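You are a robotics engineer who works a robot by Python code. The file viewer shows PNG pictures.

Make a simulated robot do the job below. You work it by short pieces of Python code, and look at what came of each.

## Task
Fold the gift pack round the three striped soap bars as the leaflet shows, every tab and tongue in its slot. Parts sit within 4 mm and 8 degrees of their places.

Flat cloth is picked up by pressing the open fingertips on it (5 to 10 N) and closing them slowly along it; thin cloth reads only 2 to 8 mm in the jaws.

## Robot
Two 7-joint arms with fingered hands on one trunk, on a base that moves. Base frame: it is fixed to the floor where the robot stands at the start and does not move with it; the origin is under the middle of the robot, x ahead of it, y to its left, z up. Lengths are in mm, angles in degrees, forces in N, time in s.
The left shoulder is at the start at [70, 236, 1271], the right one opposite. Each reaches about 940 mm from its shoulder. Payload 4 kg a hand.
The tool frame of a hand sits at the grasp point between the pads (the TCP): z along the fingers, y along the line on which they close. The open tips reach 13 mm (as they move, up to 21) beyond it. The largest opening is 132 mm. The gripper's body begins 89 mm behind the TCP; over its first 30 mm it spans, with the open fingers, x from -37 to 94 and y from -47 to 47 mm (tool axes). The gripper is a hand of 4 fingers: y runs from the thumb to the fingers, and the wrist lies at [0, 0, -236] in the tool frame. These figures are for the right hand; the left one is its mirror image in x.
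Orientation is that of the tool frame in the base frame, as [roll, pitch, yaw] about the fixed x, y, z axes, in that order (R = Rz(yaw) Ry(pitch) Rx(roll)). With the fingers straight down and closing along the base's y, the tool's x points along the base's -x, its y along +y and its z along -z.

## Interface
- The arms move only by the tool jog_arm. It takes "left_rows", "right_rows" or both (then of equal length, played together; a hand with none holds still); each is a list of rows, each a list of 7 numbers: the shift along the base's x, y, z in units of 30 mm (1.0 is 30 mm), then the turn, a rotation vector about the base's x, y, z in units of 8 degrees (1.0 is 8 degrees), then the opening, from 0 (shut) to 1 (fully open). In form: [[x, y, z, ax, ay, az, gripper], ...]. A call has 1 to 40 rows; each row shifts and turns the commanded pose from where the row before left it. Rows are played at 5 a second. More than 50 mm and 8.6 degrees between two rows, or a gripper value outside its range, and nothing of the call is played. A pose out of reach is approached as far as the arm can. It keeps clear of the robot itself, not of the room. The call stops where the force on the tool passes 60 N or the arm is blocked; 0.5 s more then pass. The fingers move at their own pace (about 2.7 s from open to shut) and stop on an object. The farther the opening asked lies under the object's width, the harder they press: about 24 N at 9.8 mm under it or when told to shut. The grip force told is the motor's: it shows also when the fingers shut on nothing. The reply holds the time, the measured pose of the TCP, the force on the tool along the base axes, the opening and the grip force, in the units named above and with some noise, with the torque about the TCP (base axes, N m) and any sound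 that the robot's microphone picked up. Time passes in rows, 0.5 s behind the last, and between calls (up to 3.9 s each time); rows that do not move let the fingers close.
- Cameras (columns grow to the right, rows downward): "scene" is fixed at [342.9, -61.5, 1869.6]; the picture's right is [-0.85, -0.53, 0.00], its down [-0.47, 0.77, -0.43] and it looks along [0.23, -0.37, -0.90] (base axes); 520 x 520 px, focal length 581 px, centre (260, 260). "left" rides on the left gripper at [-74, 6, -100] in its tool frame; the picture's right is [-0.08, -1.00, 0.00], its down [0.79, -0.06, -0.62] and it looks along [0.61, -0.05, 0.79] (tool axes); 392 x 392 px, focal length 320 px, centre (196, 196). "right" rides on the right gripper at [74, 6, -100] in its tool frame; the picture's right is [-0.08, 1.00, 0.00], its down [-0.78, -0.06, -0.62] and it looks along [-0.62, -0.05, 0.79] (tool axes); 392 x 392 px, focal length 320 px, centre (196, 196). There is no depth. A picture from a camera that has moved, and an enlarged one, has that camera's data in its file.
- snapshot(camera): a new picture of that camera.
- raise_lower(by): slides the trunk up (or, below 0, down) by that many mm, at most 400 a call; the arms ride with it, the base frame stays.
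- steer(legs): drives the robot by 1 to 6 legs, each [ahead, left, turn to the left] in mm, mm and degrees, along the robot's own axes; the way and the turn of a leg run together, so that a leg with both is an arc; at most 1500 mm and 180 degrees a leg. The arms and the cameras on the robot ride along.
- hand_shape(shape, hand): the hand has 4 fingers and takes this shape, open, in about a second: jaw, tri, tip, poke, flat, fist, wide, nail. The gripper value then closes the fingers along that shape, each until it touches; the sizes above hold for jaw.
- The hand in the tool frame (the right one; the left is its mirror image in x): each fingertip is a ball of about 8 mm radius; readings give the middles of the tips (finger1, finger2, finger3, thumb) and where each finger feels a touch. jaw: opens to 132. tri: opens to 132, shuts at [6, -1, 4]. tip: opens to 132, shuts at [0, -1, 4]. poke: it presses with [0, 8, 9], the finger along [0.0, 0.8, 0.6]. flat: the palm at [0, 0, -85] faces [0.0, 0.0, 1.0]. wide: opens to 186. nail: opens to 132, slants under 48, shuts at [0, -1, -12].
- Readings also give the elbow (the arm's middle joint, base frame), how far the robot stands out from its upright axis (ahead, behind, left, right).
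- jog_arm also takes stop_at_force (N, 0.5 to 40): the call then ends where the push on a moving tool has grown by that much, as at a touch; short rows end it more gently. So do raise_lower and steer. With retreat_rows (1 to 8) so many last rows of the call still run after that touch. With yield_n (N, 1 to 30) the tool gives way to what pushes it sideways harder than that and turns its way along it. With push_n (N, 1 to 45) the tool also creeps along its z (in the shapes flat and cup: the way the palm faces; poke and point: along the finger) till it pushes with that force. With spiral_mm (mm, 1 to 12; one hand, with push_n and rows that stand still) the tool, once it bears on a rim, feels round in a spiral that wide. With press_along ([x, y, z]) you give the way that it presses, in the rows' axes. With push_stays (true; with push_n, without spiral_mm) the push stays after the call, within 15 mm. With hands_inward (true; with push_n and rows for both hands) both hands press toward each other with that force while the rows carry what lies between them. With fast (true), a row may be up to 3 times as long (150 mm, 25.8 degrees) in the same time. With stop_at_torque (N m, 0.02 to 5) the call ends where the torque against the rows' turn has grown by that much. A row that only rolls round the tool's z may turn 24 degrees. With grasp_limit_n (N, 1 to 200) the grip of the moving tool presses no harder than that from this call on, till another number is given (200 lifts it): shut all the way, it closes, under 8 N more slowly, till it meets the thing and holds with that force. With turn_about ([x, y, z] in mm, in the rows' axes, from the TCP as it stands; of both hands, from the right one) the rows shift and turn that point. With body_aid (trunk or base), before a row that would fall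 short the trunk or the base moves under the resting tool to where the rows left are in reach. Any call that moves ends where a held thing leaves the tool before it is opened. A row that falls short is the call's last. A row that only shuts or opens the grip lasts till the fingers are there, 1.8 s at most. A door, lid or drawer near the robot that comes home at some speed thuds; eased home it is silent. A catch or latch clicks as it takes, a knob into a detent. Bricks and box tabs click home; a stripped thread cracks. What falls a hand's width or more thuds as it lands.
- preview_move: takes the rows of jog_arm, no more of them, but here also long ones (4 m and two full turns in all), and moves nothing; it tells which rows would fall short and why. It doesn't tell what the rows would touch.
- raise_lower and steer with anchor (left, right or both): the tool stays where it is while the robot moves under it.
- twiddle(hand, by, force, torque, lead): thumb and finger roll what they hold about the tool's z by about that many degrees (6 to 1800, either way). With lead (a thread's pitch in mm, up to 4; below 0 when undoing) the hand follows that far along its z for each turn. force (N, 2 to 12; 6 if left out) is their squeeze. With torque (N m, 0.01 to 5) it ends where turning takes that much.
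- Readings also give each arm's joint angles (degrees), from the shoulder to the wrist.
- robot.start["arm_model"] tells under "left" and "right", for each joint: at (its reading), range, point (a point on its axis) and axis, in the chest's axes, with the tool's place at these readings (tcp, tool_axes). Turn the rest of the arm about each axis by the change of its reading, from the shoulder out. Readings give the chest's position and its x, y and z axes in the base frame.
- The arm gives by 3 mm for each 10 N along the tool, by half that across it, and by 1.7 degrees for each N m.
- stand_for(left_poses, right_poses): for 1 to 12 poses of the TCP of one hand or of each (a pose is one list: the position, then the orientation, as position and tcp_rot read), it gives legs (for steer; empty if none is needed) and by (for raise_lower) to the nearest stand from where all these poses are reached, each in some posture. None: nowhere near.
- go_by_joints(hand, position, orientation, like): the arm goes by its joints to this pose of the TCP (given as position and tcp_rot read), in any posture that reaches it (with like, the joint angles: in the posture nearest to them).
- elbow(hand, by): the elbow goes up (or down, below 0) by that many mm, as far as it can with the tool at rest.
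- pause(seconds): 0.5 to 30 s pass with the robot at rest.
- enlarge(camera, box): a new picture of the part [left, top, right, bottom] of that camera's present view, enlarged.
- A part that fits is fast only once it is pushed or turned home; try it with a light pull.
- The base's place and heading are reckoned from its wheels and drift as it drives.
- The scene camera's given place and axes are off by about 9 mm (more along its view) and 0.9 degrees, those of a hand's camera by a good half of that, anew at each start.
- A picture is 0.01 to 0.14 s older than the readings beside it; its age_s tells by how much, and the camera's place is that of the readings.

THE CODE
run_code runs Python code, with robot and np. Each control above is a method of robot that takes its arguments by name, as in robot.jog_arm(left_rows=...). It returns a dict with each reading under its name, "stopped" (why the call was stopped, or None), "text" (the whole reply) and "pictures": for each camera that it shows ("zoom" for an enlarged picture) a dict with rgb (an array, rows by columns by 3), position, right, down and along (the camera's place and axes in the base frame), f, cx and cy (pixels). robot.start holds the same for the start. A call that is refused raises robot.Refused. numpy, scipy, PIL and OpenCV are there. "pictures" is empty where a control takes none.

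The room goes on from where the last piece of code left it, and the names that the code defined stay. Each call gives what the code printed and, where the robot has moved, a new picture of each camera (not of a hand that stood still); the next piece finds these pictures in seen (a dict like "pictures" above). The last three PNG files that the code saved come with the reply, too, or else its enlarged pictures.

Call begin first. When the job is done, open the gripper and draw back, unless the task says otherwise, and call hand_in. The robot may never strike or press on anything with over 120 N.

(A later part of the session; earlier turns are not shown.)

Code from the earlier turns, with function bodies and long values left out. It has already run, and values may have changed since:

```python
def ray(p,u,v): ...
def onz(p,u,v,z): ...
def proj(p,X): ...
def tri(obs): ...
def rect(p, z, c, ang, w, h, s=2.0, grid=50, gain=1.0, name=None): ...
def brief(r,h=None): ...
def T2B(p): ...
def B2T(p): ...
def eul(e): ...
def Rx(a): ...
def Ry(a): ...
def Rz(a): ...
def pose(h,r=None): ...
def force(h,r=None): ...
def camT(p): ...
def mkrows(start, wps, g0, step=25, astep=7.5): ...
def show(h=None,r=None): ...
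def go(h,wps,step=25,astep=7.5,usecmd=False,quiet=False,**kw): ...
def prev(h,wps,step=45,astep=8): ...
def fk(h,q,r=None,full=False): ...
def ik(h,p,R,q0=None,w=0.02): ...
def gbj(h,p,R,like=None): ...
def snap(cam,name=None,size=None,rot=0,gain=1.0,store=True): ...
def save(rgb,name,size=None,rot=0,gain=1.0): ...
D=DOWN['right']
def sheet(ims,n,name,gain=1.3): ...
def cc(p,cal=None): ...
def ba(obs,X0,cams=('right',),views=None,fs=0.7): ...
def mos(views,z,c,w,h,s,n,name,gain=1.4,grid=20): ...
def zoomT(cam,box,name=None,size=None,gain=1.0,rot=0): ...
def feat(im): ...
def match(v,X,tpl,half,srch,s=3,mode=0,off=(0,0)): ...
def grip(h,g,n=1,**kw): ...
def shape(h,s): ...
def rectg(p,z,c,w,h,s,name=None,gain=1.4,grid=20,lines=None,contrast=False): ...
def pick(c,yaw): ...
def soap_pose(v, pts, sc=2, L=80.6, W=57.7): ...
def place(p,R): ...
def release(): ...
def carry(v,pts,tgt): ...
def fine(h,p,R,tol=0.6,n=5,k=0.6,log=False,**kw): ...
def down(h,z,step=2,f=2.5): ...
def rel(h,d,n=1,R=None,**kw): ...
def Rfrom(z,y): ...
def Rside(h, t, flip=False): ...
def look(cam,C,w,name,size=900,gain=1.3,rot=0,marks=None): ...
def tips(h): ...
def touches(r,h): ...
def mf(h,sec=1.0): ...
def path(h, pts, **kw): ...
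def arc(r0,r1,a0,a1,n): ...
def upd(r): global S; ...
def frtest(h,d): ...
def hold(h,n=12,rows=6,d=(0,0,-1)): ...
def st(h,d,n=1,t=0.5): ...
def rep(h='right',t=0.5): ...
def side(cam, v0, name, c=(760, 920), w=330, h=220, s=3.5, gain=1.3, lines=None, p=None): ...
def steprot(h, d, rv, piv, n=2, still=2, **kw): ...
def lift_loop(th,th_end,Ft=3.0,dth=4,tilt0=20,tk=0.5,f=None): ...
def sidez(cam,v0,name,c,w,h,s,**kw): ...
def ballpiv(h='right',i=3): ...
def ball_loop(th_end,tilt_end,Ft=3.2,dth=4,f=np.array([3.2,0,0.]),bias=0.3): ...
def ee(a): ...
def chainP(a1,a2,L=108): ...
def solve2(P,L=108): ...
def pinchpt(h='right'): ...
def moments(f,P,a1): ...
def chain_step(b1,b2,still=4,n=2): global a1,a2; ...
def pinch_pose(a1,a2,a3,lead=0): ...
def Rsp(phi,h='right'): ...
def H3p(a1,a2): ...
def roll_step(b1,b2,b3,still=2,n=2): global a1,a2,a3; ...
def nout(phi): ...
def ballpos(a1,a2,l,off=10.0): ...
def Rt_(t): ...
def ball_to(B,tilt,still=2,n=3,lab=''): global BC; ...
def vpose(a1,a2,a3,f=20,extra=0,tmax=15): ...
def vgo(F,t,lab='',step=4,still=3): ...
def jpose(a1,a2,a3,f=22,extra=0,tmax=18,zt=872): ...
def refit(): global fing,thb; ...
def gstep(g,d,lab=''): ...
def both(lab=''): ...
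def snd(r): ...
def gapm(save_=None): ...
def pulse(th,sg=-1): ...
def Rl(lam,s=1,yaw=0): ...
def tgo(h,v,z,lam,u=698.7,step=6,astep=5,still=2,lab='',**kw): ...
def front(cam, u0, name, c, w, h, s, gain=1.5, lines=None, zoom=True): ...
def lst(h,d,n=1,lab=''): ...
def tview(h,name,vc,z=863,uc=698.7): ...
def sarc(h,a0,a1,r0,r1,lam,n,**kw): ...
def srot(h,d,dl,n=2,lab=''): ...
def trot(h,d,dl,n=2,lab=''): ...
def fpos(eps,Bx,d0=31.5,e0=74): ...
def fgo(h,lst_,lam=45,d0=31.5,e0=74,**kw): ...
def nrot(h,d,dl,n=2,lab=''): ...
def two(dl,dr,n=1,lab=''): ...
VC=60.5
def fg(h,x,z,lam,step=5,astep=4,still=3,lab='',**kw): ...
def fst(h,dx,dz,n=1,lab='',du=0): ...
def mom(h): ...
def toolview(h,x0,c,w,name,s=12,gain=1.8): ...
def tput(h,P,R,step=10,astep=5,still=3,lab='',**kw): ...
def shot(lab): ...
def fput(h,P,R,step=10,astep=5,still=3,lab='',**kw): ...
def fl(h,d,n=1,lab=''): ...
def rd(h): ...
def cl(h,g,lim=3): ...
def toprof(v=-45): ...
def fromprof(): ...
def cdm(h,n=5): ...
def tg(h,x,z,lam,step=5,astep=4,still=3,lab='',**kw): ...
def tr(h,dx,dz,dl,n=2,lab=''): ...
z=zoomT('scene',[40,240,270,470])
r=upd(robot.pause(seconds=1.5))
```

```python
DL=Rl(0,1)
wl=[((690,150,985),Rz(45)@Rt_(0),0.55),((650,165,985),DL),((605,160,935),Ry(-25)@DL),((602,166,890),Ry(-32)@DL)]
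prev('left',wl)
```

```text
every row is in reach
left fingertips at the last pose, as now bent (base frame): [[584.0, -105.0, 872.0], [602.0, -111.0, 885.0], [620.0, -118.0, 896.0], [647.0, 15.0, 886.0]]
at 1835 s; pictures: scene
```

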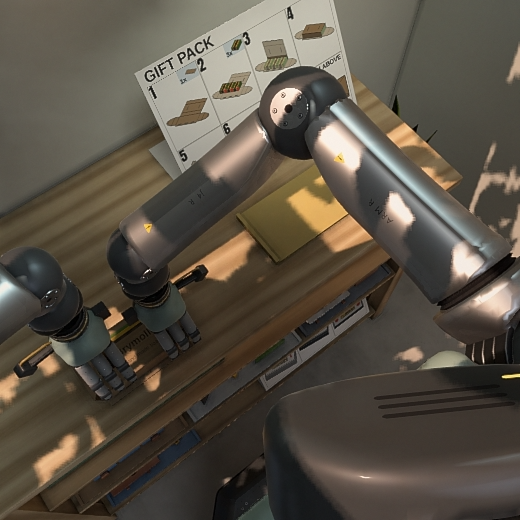

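```python
r=go('left',wl+[(None,None,None,3)],step=18,astep=6)
def toprofL(v=166):
    return go('left',[((650,165,985),DL),((605,160,935),Ry(-25)@DL),((602,v,890),Ry(-32)@DL),(None,None,None,3)],step=18,astep=6,quiet=True)
def fromprofL():
    return go('left',[((605,160,935),Ry(-25)@DL),((650,165,985),DL)],step=18,astep=6,quiet=True)
p=front('left',657.7,'a.png',(146,885),90,80,9)
p=front('left',688.5,'b.png',(135,908),40,30,22);print(p['position'])
```

```text
t=1840.4 stopped=None
 left: p=[602.8 167.9 890.3] z=[ 0.524  0.002 -0.852] y=[ 0.001 -1.    -0.001] F=[-0.3  0.1  0.4] gap=72.4 gf=0.0 q=[  92   23 -132  140  -77  -58  121]
   ["left joints allow a turn about the tool's z of: [290.0, -50.0]"]
[486.45128388 162.08557379 937.38716719]
at 1840 s; pictures: scene, left, a.png, b.png
```

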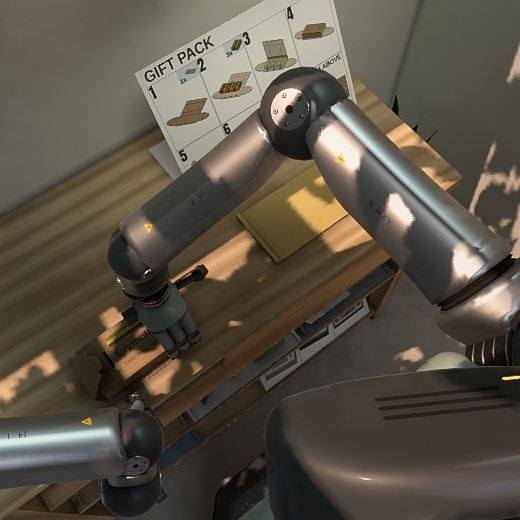

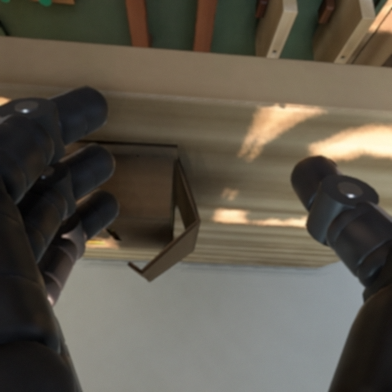

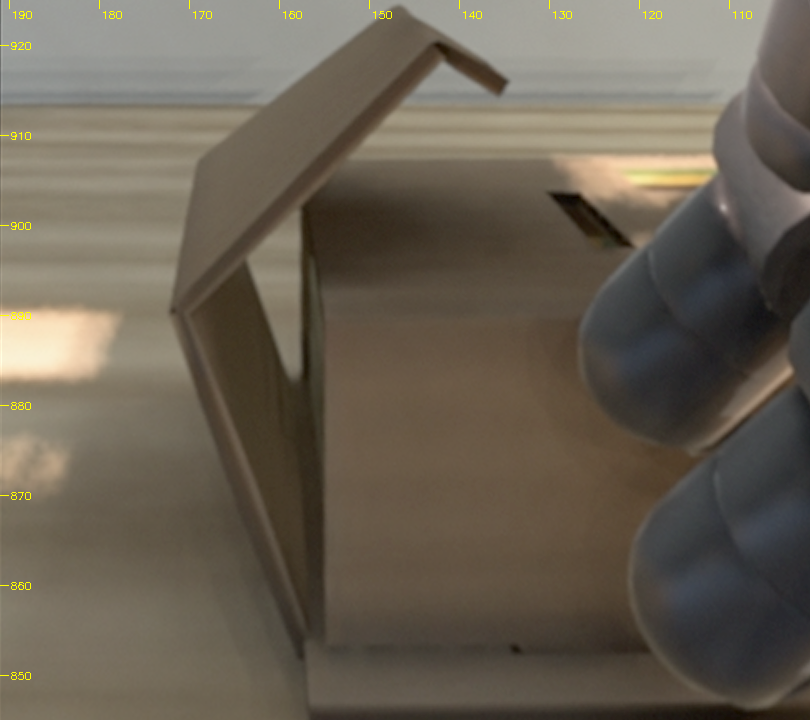

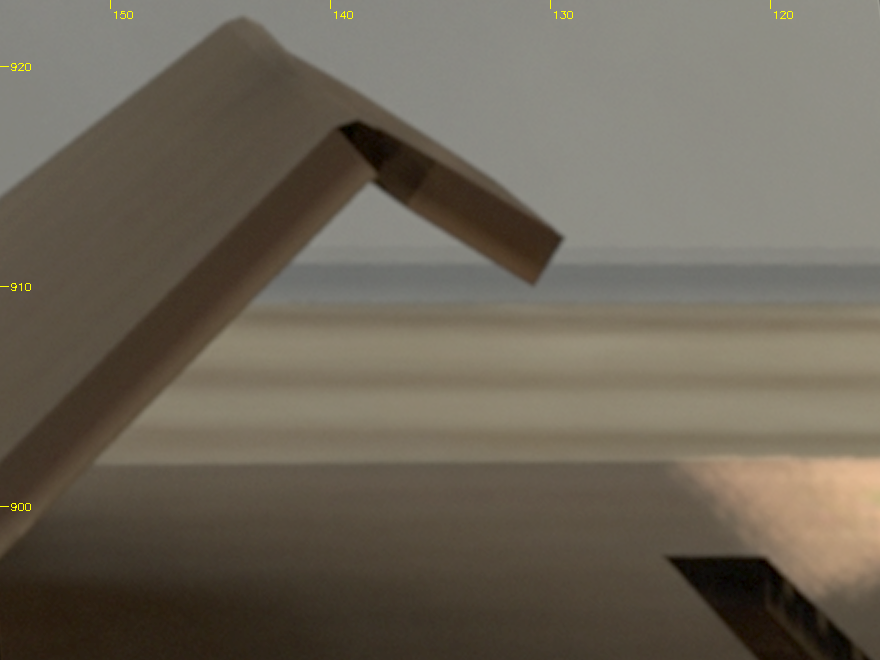

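```python
r=fromprofL()
r=go('left',[((700,160,980),Rl(27,1)),(None,None,None,2)],step=15,astep=6,quiet=True);r=upd(robot.pause(seconds=0.6));print(rd('left'))
f=fg('left',44,945,27,step=10)
f=fg('left',44,927,27,step=5)
f=fg('left',43.8,918.6,27,step=3)
cl('left',0.44)
p=look('left',(690,VC+96.3-10,897),110,'a.png',size=700,gain=1.8)
```

```text
[[-22.3  43.7   6.4]
 [ -0.6  43.8   5.1]
 [ 23.3  43.6   6.5]
 [ -0.2 -46.6   3.6]]
 fing [np.float64(43.7), np.float64(945.8)] thumb [np.float64(-37.4), np.float64(905.8)] F [0.3 0.3 0.1] []   
 fing [np.float64(43.4), np.float64(929.4)] thumb [np.float64(-37.9), np.float64(889.8)] F [-0.2  0.2 -0.5] []   
 fing [np.float64(44.6), np.float64(918.1)] thumb [np.float64(-36.7), np.float64(878.5)] F [ 0.3  0.3 -0.2] []   
g 0.44 fing [[38.2, 914.9], [38.6, 914.9], [38.3, 915.1]] thumb [-29.2, 881.8] cd 75.4 gf 0.2 F [ 0.3 -0.2 -0.1] []
at 1852 s; pictures: scene, left, a.png
```

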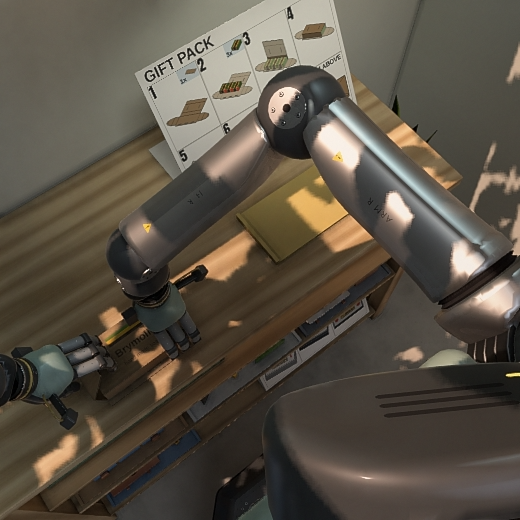

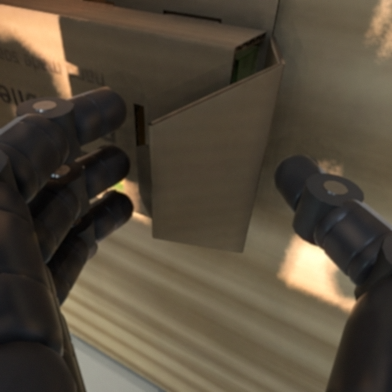

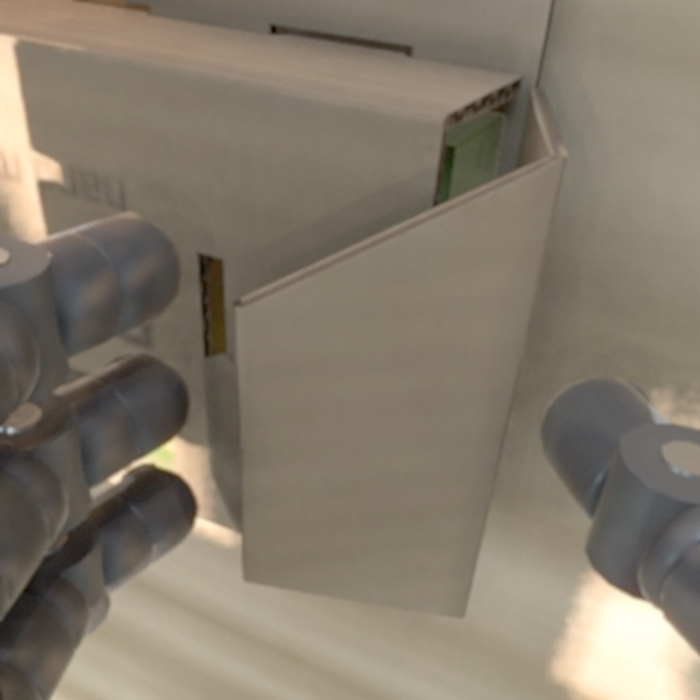

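```python
f=fst('left',-1.5,0)
cl('left',0.38)
p=look('left',(690,VC+96.3-10,897),110,'b.png',size=700,gain=1.8)
cl('left',0.33)
p=look('left',(690,VC+96.3-10,897),110,'a.png',size=700,gain=1.8)
```

```text
fing [37.4, 914.6] thumb [-30.3, 881.5] F [-0.2  0.1  0. ] [] 
g 0.38 fing [[34.6, 912.9], [35.0, 913.2], [33.3, 913.7]] thumb [-25.9, 883.5] cd 67.8 gf 0.2 F [-0.  -0.2 -0.2] [] 
g 0.33 fing [[30.5, 911.5], [31.7, 911.6], [31.5, 911.5]] thumb [-23.9, 884.8] cd 61.7 gf 0.7 F [-0.3  0.3  0. ] [None, [24.7, 914.2], None, [-14.6, 888.6]]
at 1858 s; pictures: scene, left, b.png, a.png
```

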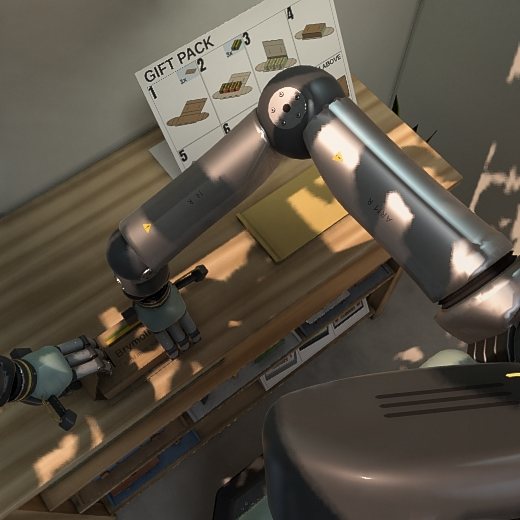

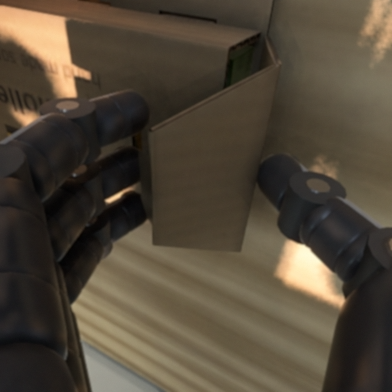

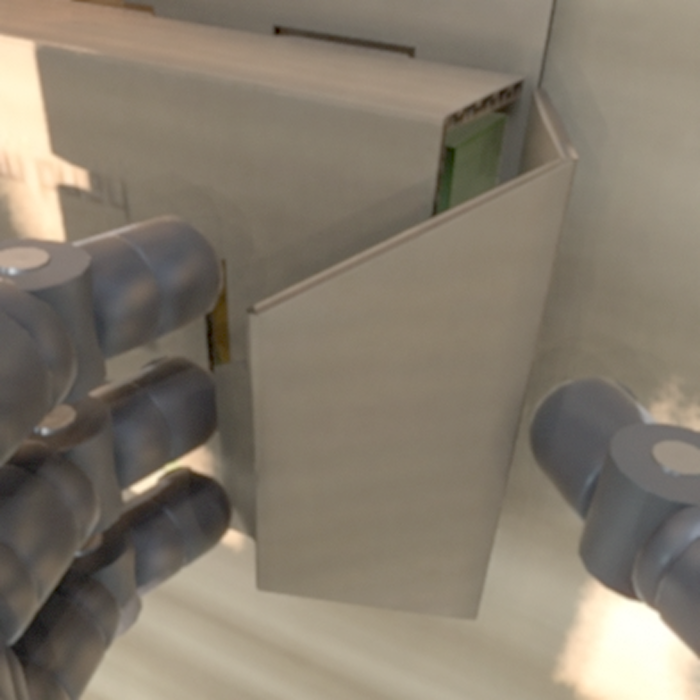

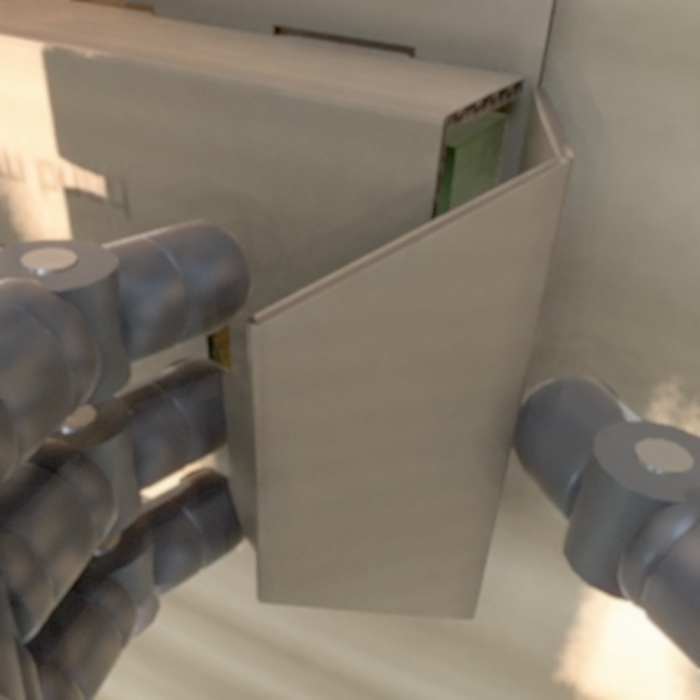

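```python
cl('left',0.44)
f=tr('left',2,0.5,6,n=3)
cl('left',0.38)
cl('left',0.35)
p=look('left',(690,VC+96.3-10,897),110,'a.png',size=700,gain=1.8)
```

```text
g 0.44 fing [[37.9, 914.3], [37.4, 915.1], [38.3, 915.0]] thumb [-30.5, 881.6] cd 75.7 gf 0.2 F [ 0.1 -0.1 -0.1] [] 
 lam 32.9 fing [34.2, 922.5] thumb [-30.4, 882.3] F [ 0.4 -0.1  0. ] []  
g 0.38 fing [[30.7, 919.6], [31.0, 919.3], [30.1, 920.5]] thumb [-26.6, 884.6] cd 67.2 gf 0.0 F [-0.3  0.2 -0.4] [] 
g 0.35 fing [[29.3, 918.0], [30.0, 919.3], [28.8, 919.9]] thumb [-26.2, 885.9] cd 65.4 gf 0.1 F [-0.   0.2  0.1] [None, None, None, [-17.9, 889.9]]
at 1865 s; pictures: scene, left, a.png
```

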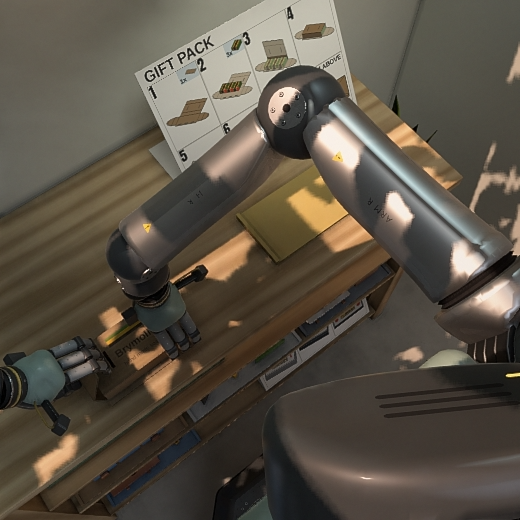

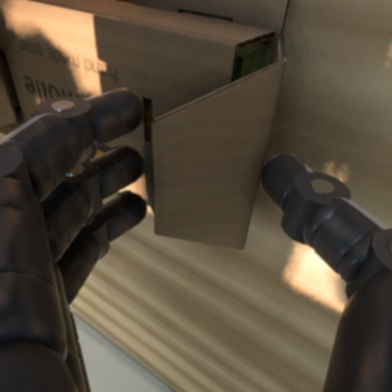

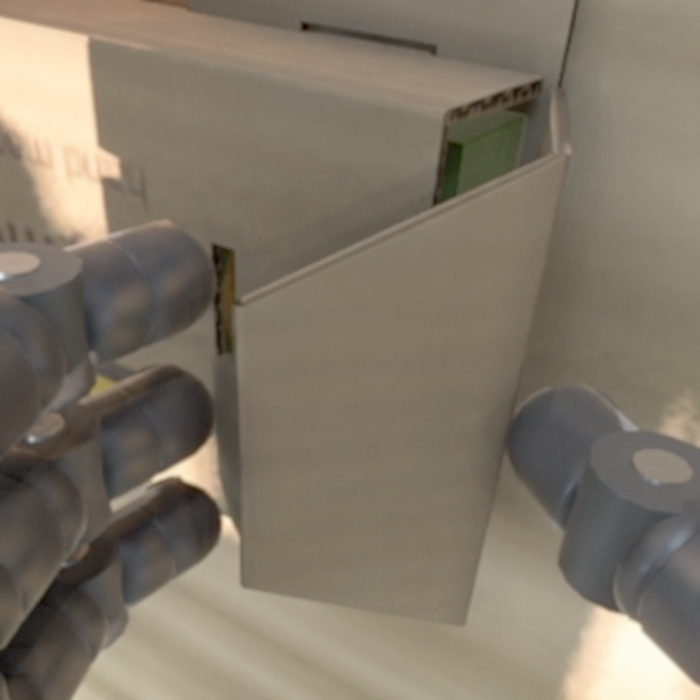

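```python
f=tr('left',1.5,0,-4,n=3)
cl('left',0.32)
f=tr('left',0,0,-3,n=3)
cl('left',0.29)
p=look('left',(690,VC+96.3-10,897),110,'a.png',size=700,gain=1.8)
```

```text
lam 29.1 fing [33.3, 917.3] thumb [-24.3, 887.9] F [ 0.4  0.  -0.1] [None, None, None, [-15.7, 890.2]]  
g 0.32 fing [[29.6, 916.2], [31.3, 917.1], [30.8, 916.4]] thumb [-22.3, 887.9] cd 61.0 gf 1.5 F [-0.1  0.2  0. ] [None, [25.4, 912.3], None, [-14.6, 891.2]] 
 lam 26.1 fing [32.1, 913.7] thumb [-22.2, 887.8] F [ 0.1 -0.1 -0. ] [None, [27.4, 909.8], None, [-14.1, 890.2]]  
g 0.29 fing [[30.5, 912.9], [32.1, 913.8], [31.2, 912.8]] thumb [-21.1, 889.3] cd 58.6 gf 2.9 F [-0.1  0.4 -0.2] [None, [26.9, 909.4], None, [-13.8, 890.5]]
at 1873 s; pictures: scene, left, a.png
```

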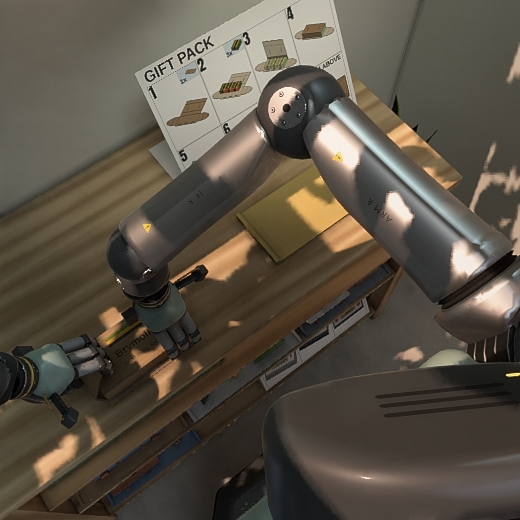

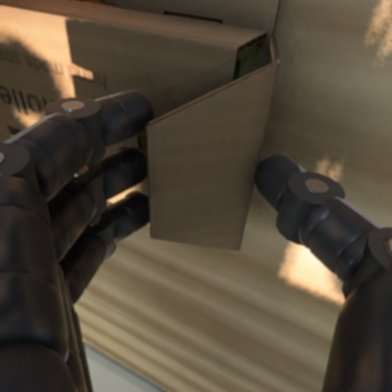

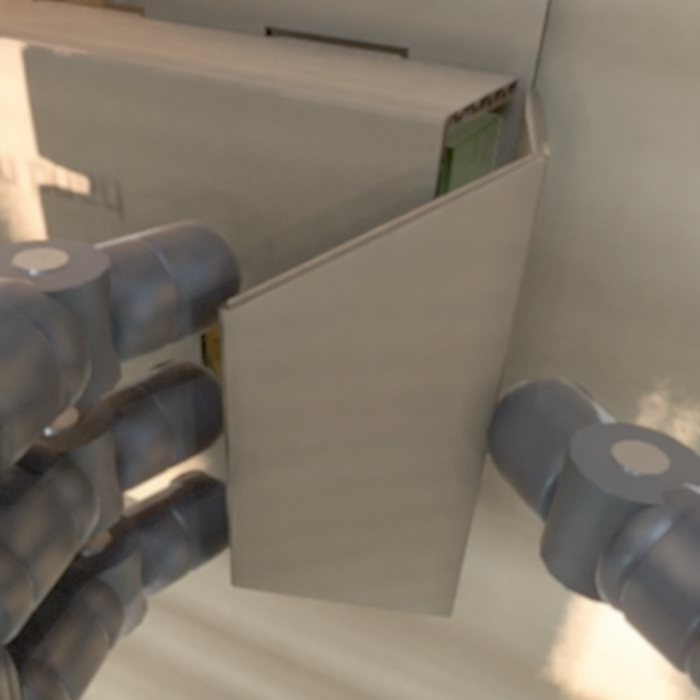

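```python
f=fst('left',0,-3,n=2)
cl('left',0.26,5)
p=look('left',(690,VC+96.3-10,897),110,'a.png',size=700,gain=1.8)
```

```text
fing [34.2, 910.2] thumb [-18.2, 885.9] F [-0.1  0.6  1. ] [None, [28.4, 906.3], None, [-11.8, 888.1]] 
g 0.26 fing [[29.2, 906.4], [32.5, 909.1], [29.2, 907.4]] thumb [-17.2, 886.8] cd 54.5 gf 5.1 F [-0.1  1.2  0.3] [None, [27.1, 908.0], None, [-9.7, 888.1]]
at 1876 s; pictures: scene, left, a.png
```

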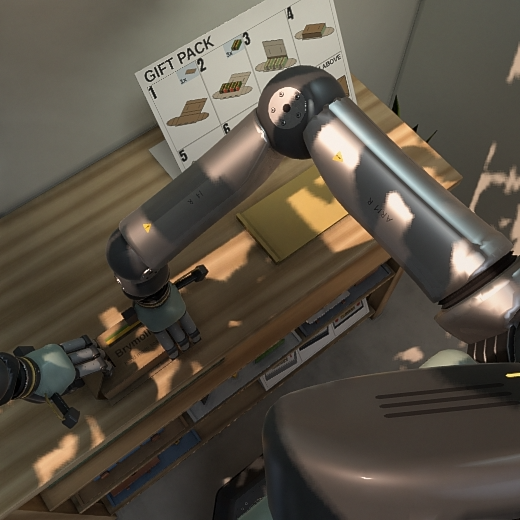

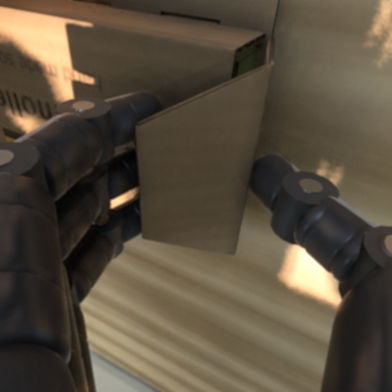

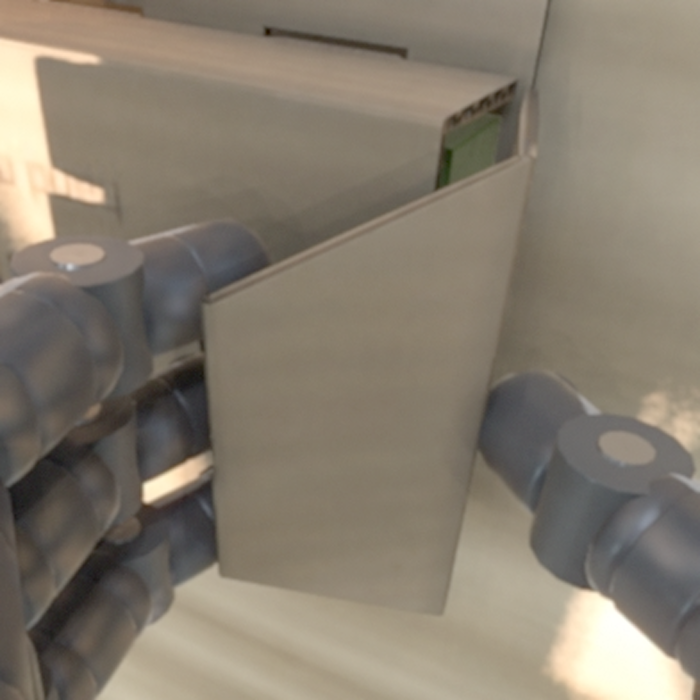

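```python
cl('left',0.23,6);r=upd(robot.pause(seconds=2.5))
p=look('left',(690,VC+96.3-10,897),110,'c.png',size=600,gain=1.8)
cl('left',0.55,5)
f=fst('left',0,55,n=4)
r=toprofL()
p=front('left',657.7,'a.png',(146,888),90,80,8)
p=front('left',688.5,'b.png',(135,912),40,30,22);print(p['position'])
```

```text
g 0.23 fing [[28.8, 906.0], [32.3, 908.3], [28.8, 906.8]] thumb [-17.2, 886.8] cd 54.1 gf 5.9 F [-0.3  1.5  0.4] [[23.8, 916.9], [26.6, 907.7], None, [-9.1, 888.1]] 
g 0.55 fing [[47.9, 915.7], [48.4, 915.8], [48.3, 916.1]] thumb [-33.9, 877.7] cd 90.7 gf 0.1 F [-0.1  0.1  0. ] [] 
 fing [46.8, 969.5] thumb [-35.5, 931.4] F [ 0.2  0.1 -0.1] [] 
[485.81097571 157.69664854 938.38648004]
at 1889 s; pictures: scene, left, c.png, a.png, b.png
```

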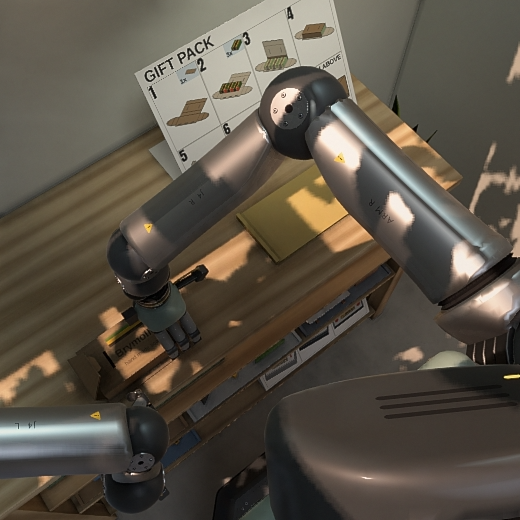

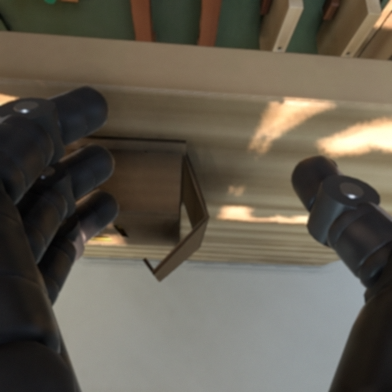

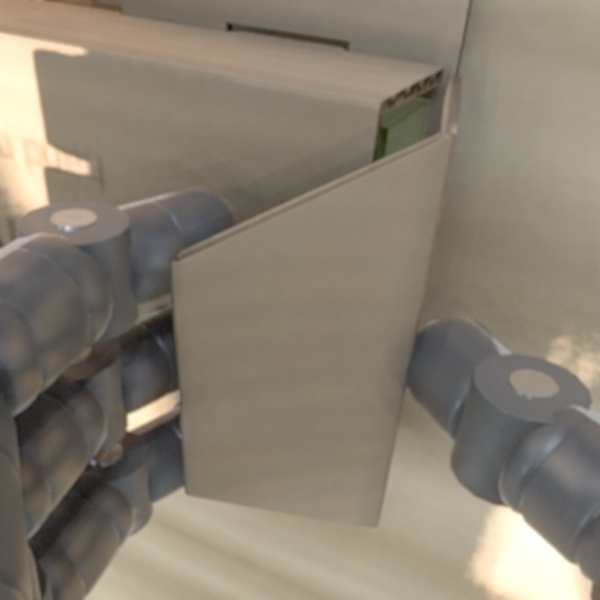

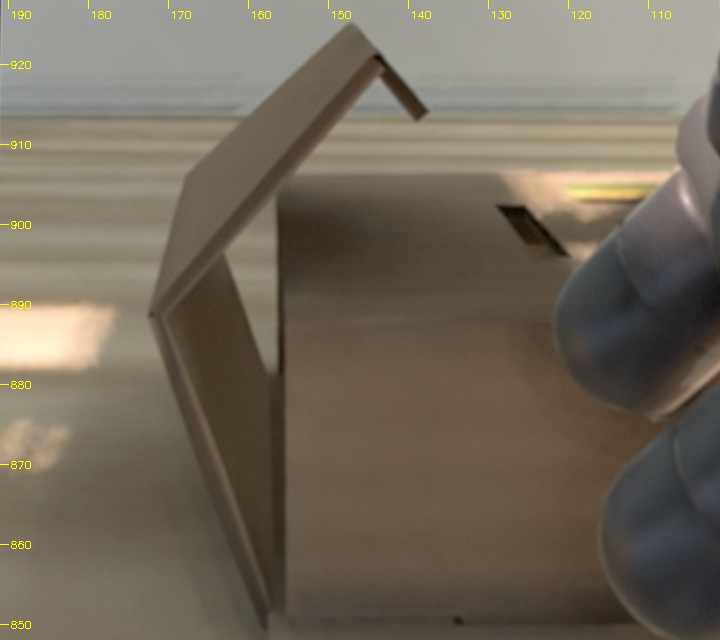

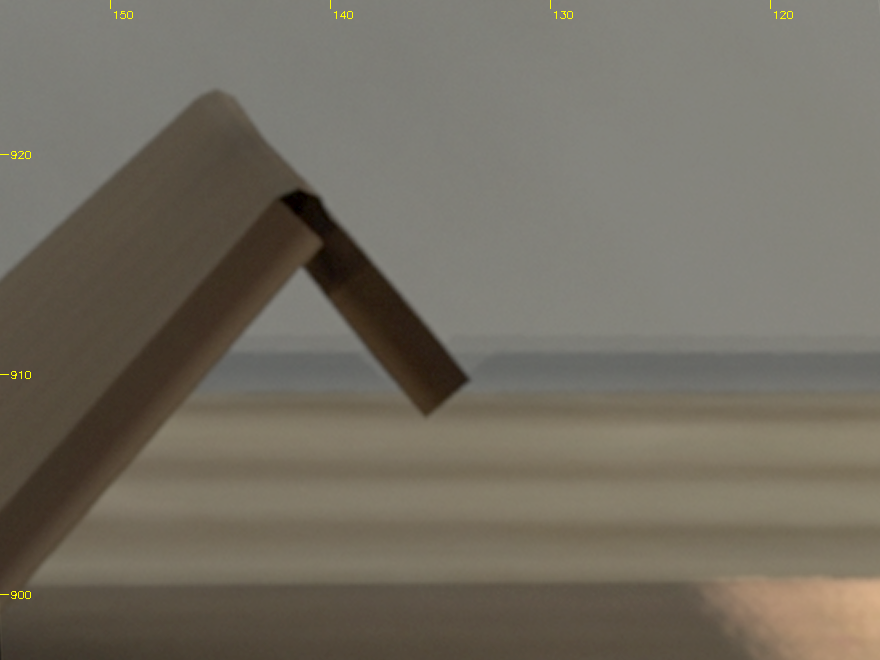

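```python
r=fromprofL()
r=go('left',[((700,160,985),Rl(31,1)),(None,None,None,2)],step=15,astep=6,quiet=True);rd('left')
f=fg('left',42.5,950,31,step=10)
f=fg('left',42.5,932,31,step=5)
f=fg('left',42.4,925,31,step=3)
cl('left',0.42)
cl('left',0.33)
p=look('left',(690,VC+96.3-10,897),110,'a.png',size=700,gain=1.8)
```

```text
fing [np.float64(42.0), np.float64(949.1)] thumb [np.float64(-36.7), np.float64(903.9)] F [-0.   0.2 -0. ] []   
 fing [np.float64(43.3), np.float64(932.1)] thumb [np.float64(-35.4), np.float64(886.8)] F [-0.3 -0.   0. ] []   
 fing [np.float64(42.4), np.float64(925.1)] thumb [np.float64(-36.6), np.float64(880.5)] F [0.  0.3 0.1] []   
g 0.42 fing [[35.3, 921.2], [34.4, 920.7], [34.6, 921.4]] thumb [-28.2, 885.9] cd 71.6 gf 0.0 F [0.1 0.1 0. ] [] 
g 0.33 fing [[30.3, 918.0], [29.7, 917.0], [29.5, 917.7]] thumb [-23.9, 886.6] cd 61.7 gf 0.0 F [ 0.   0.2 -0.2] [None, None, None, [-15.7, 889.1]]
at 1902 s; pictures: scene, left, a.png
```

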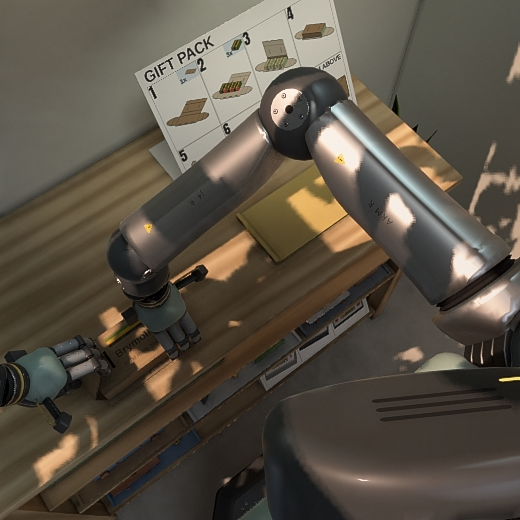

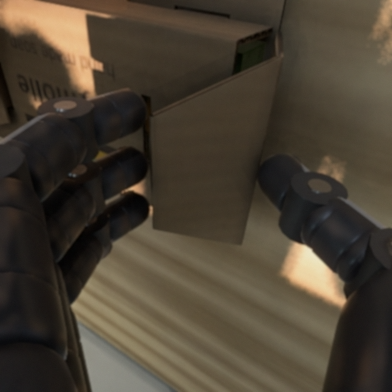

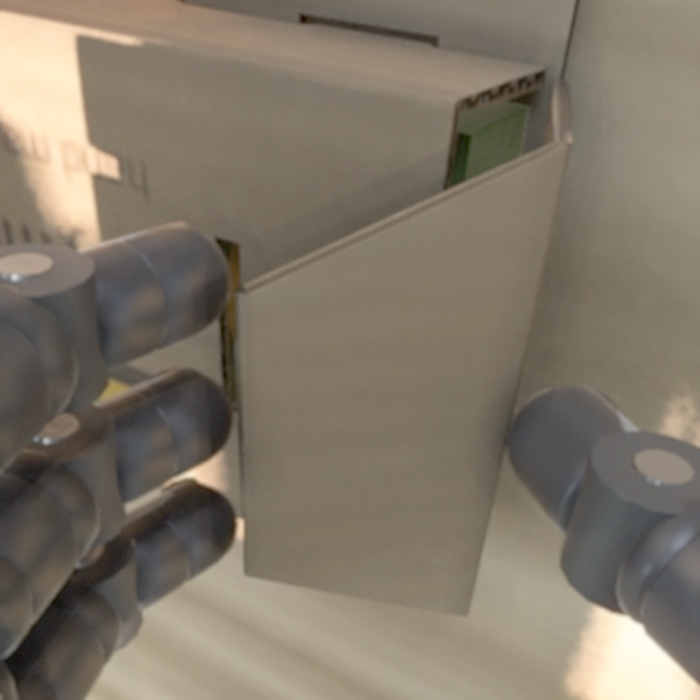

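```python
f=tr('left',0,-1,-5,n=3)
cl('left',0.30)
f=tr('left',0,0,-3,n=3)
cl('left',0.27,5)
p=look('left',(690,VC+96.3-10,897),110,'a.png',size=700,gain=1.8)
```

```text
lam 25.6 fing [33.2, 913.4] thumb [-21.8, 887.7] F [-0.2  0.4  0.1] [None, [26.9, 910.2], None, [-14.0, 891.1]]  
g 0.3 fing [[31.0, 912.0], [32.6, 913.1], [30.0, 912.1]] thumb [-22.1, 888.5] cd 60.0 gf 0.6 F [-0.5  0.5 -0.1] [None, [26.0, 909.9], None, [-13.4, 891.4]] 
 lam 22.7 fing [31.9, 908.7] thumb [-22.5, 887.8] F [ 0.2 -0.   0.4] [None, [26.7, 906.2], None, [-12.2, 890.6]]  
g 0.27 fing [[28.5, 908.8], [33.0, 909.7], [28.3, 908.8]] thumb [-19.4, 890.6] cd 55.9 gf 4.8 F [ 0.   0.4 -0.3] [None, [26.0, 907.7], None, [-11.5, 891.7]]
at 1910 s; pictures: scene, left, a.png
```

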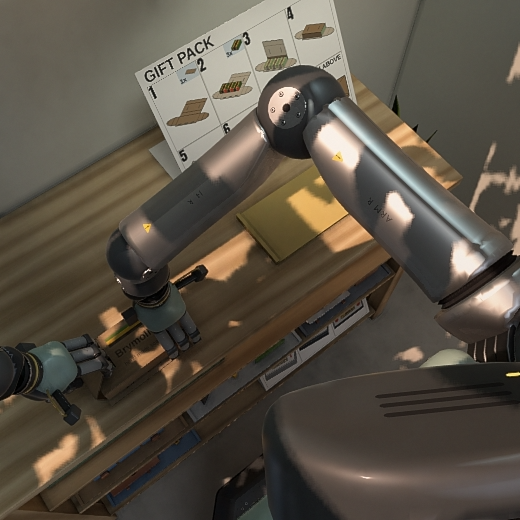

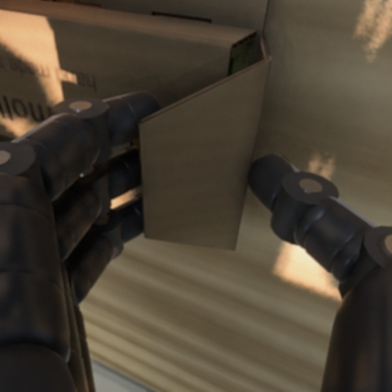

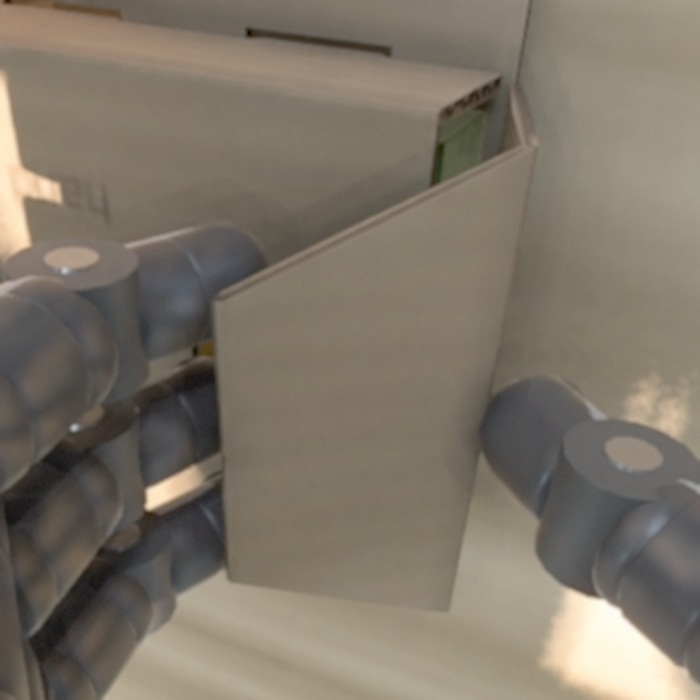

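```python
f=fst('left',-1,-3.5,n=2)
cl('left',0.23,6);r=upd(robot.pause(seconds=1.0))
p=look('left',(690,VC+96.3-10,897),110,'a.png',size=700,gain=1.8)
```

```text
fing [31.5, 908.5] thumb [-20.3, 889.3] F [0.2 0.8 1.8] [None, [25.6, 909.0], None, [-12.6, 891.2]] 
g 0.23 fing [[26.7, 905.8], [29.1, 906.2], [24.8, 907.1]] thumb [-20.1, 889.2] cd 52.0 gf 5.9 F [0.2 1.4 0.6] [[23.4, 917.3], [22.5, 906.4], None, [-12.6, 891.0]]
at 1916 s; pictures: scene, left, a.png
```

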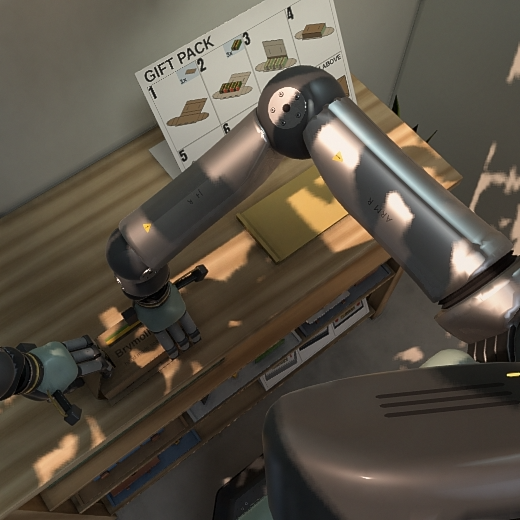

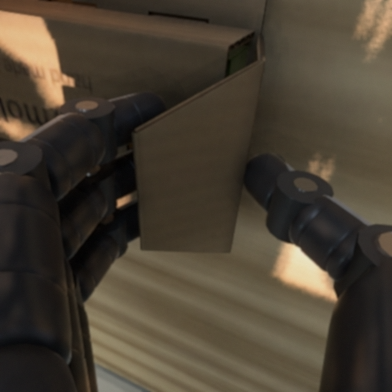

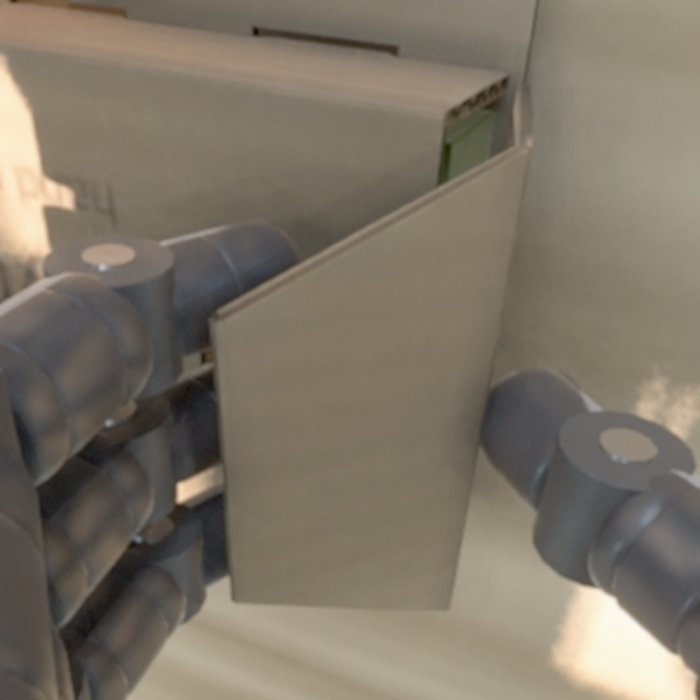

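```python
r=upd(robot.pause(seconds=2))
cl('left',0.55,5)
f=fst('left',0,55,n=4)
r=toprofL()
p=front('left',657.7,'a.png',(146,888),90,80,8)
p=front('left',688.5,'b.png',(135,912),40,30,22);print(p['position'])
```

```text
g 0.55 fing [[45.9, 912.5], [45.8, 913.7], [45.8, 912.5]] thumb [-38.1, 879.4] cd 90.7 gf 0.1 F [-0.2 -0.2 -0.1] [] 
 fing [44.8, 967.6] thumb [-39.1, 933.3] F [ 0.1 -0.   0.2] [] 
[485.43780286 156.93558635 936.78743876]
at 1926 s; pictures: scene, left, a.png, b.png
```

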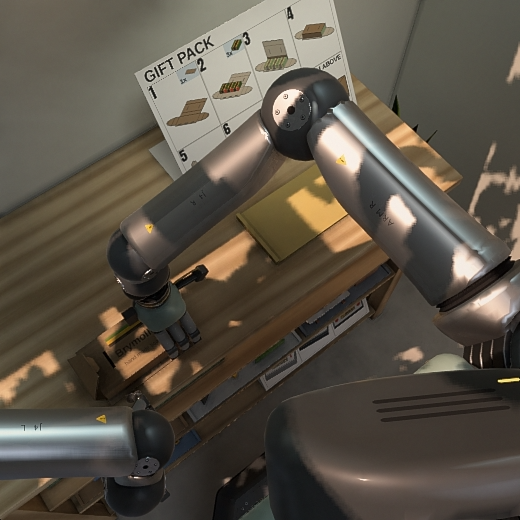

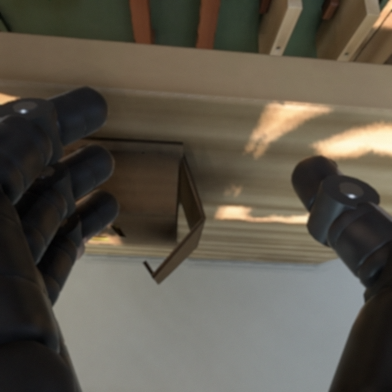

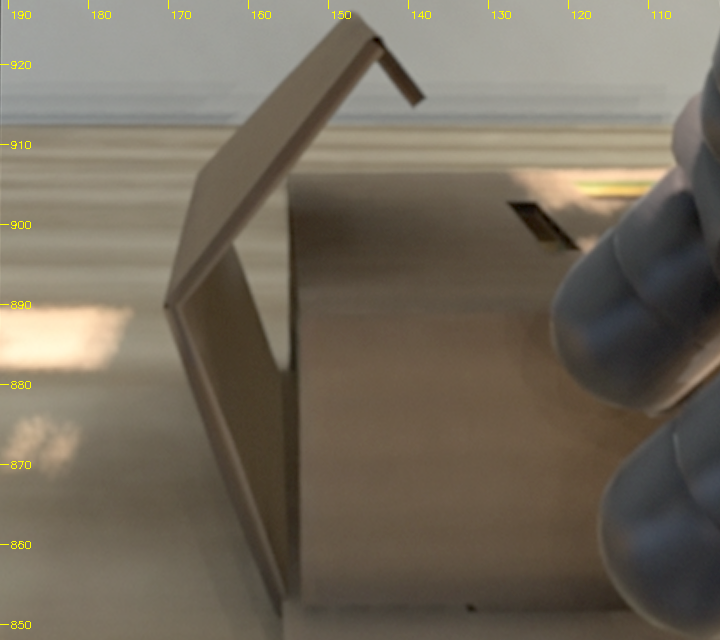

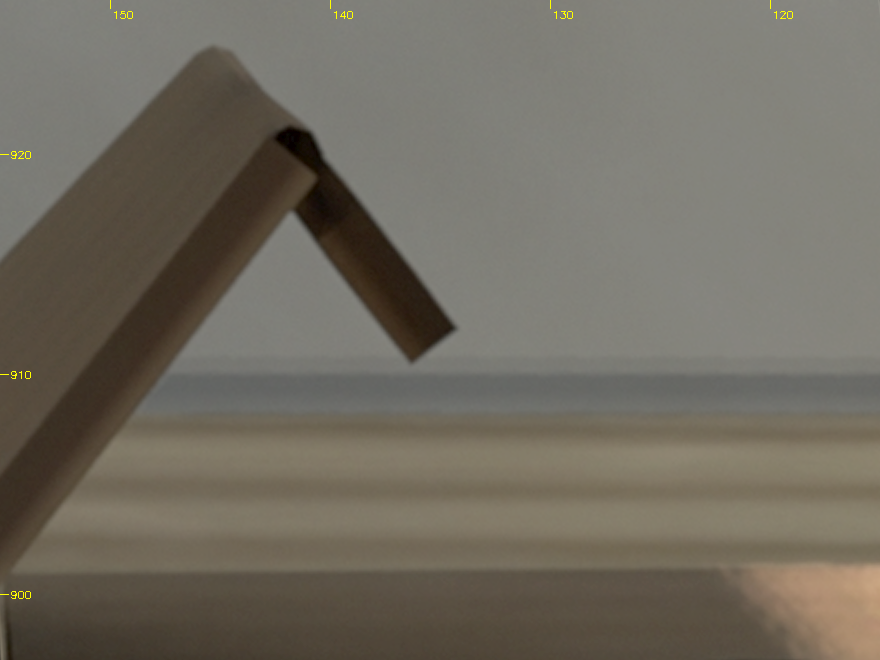

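```python
r=fromprofL()
r=go('left',[((700,175,980),Rl(46,1),0.22),(None,None,None,6)],step=15,astep=6,quiet=True,grasp_limit_n=200);r=upd(robot.pause(seconds=1.0));print(rd('left'))
f=tg('left',-36,920,46,step=10)
f=tg('left',-34,887,46,step=6)
f=tg('left',-22,886.5,43)
f=tg('left',-14,886.5,39)
for i in range(7):
    f=fst('left',1.5,0)
    if f[1]>3: break
p=look('left',(690,VC+96.3-20,897),110,'a.png',size=800,gain=1.8)
```

```text
[[-23.2  22.1   5.2]
 [  0.   23.6   6.1]
 [ 22.9  22.8   6.4]
 [  0.1 -23.5   4.4]]
 fing [-3.4, 952.4] thumb [-37.5, 919.8] F [ 0.   0.  -0.1] []   
 fing [1.4, 919.6] thumb [-32.6, 886.9] F [-0.1  0.2  0.6] []   
 fing [12.4, 919.9] thumb [-21.6, 888.0] F [-0.2 -0.1  0.1] [[18.5, 910.6], None, None, None]   
 fing [22.1, 915.5] thumb [-14.1, 886.2] F [0.  0.5 0.6] [None, None, [26.6, 906.4], None]   
 fing [24.1, 913.9] thumb [-12.1, 884.6] F [0.5 0.9 0.6] [None, None, [29.8, 904.8], [-3.6, 884.9]] 
 fing [25.2, 915.5] thumb [-12.0, 886.2] F [0.4 0.8 0.1] [[29.5, 906.4], None, None, [-3.5, 887.3]] 
 fing [24.2, 913.1] thumb [-10.9, 887.4] F [0.1 1.  0.6] [None, None, None, [-3.1, 886.4]] 
 fing [27.0, 912.8] thumb [-8.1, 887.1] F [-0.3  1.2  0.6] [[30.7, 903.8], None, None, [-0.7, 885.2]] 
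 fing [28.3, 913.3] thumb [-7.8, 886.2] F [-0.   2.2  1.2] [None, None, None, [-0.1, 886.1]] 
 fing [29.3, 912.8] thumb [-6.9, 885.7] F [-0.3  3.4  1.2] [None, None, None, [0.3, 885.7]]
at 1946 s; pictures: scene, left, a.png
```

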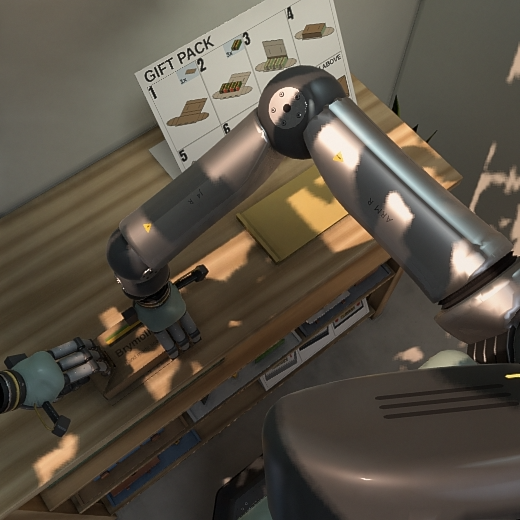

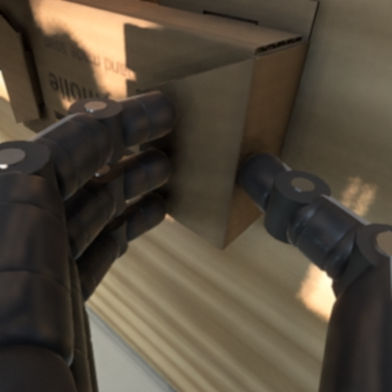

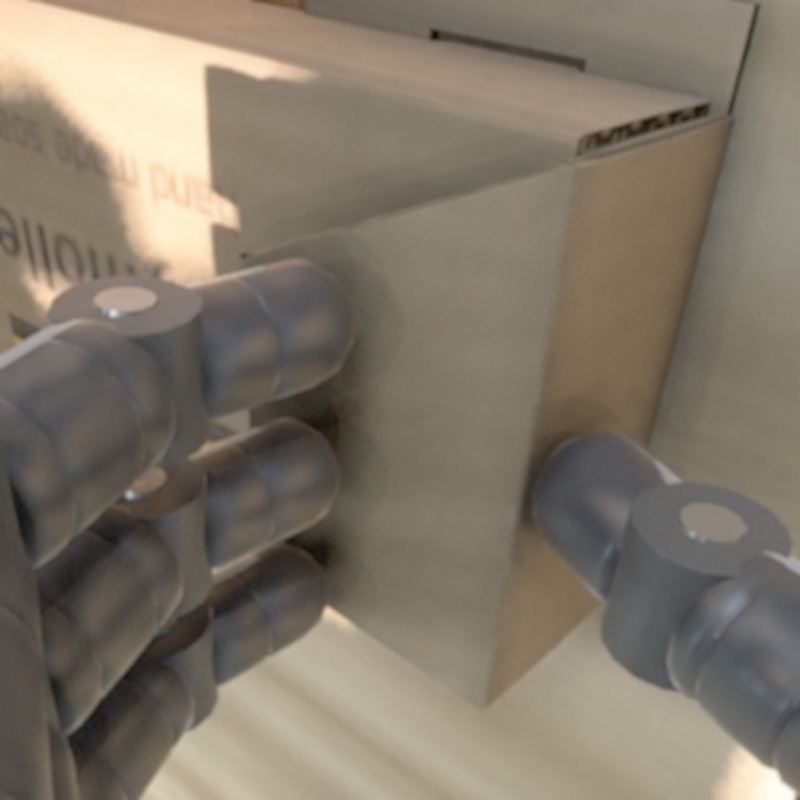

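```python
f=tr('left',0,0.5,-3)
f=tr('left',0,0.5,-3)
p=look('left',(690,VC+96.3-20,897),110,'a.png',size=800,gain=1.8)
```

```text
lam 35.8 fing [29.5, 911.8] thumb [-9.0, 886.1] F [0.2 3.  1.1] [[33.3, 903.1], None, None, [0.1, 887.2]]  
 lam 32.9 fing [31.6, 910.6] thumb [-8.0, 887.8] F [-0.2  3.   2.4] [[34.2, 901.8], None, None, [0.7, 887.0]]
at 1949 s; pictures: scene, left, a.png
```

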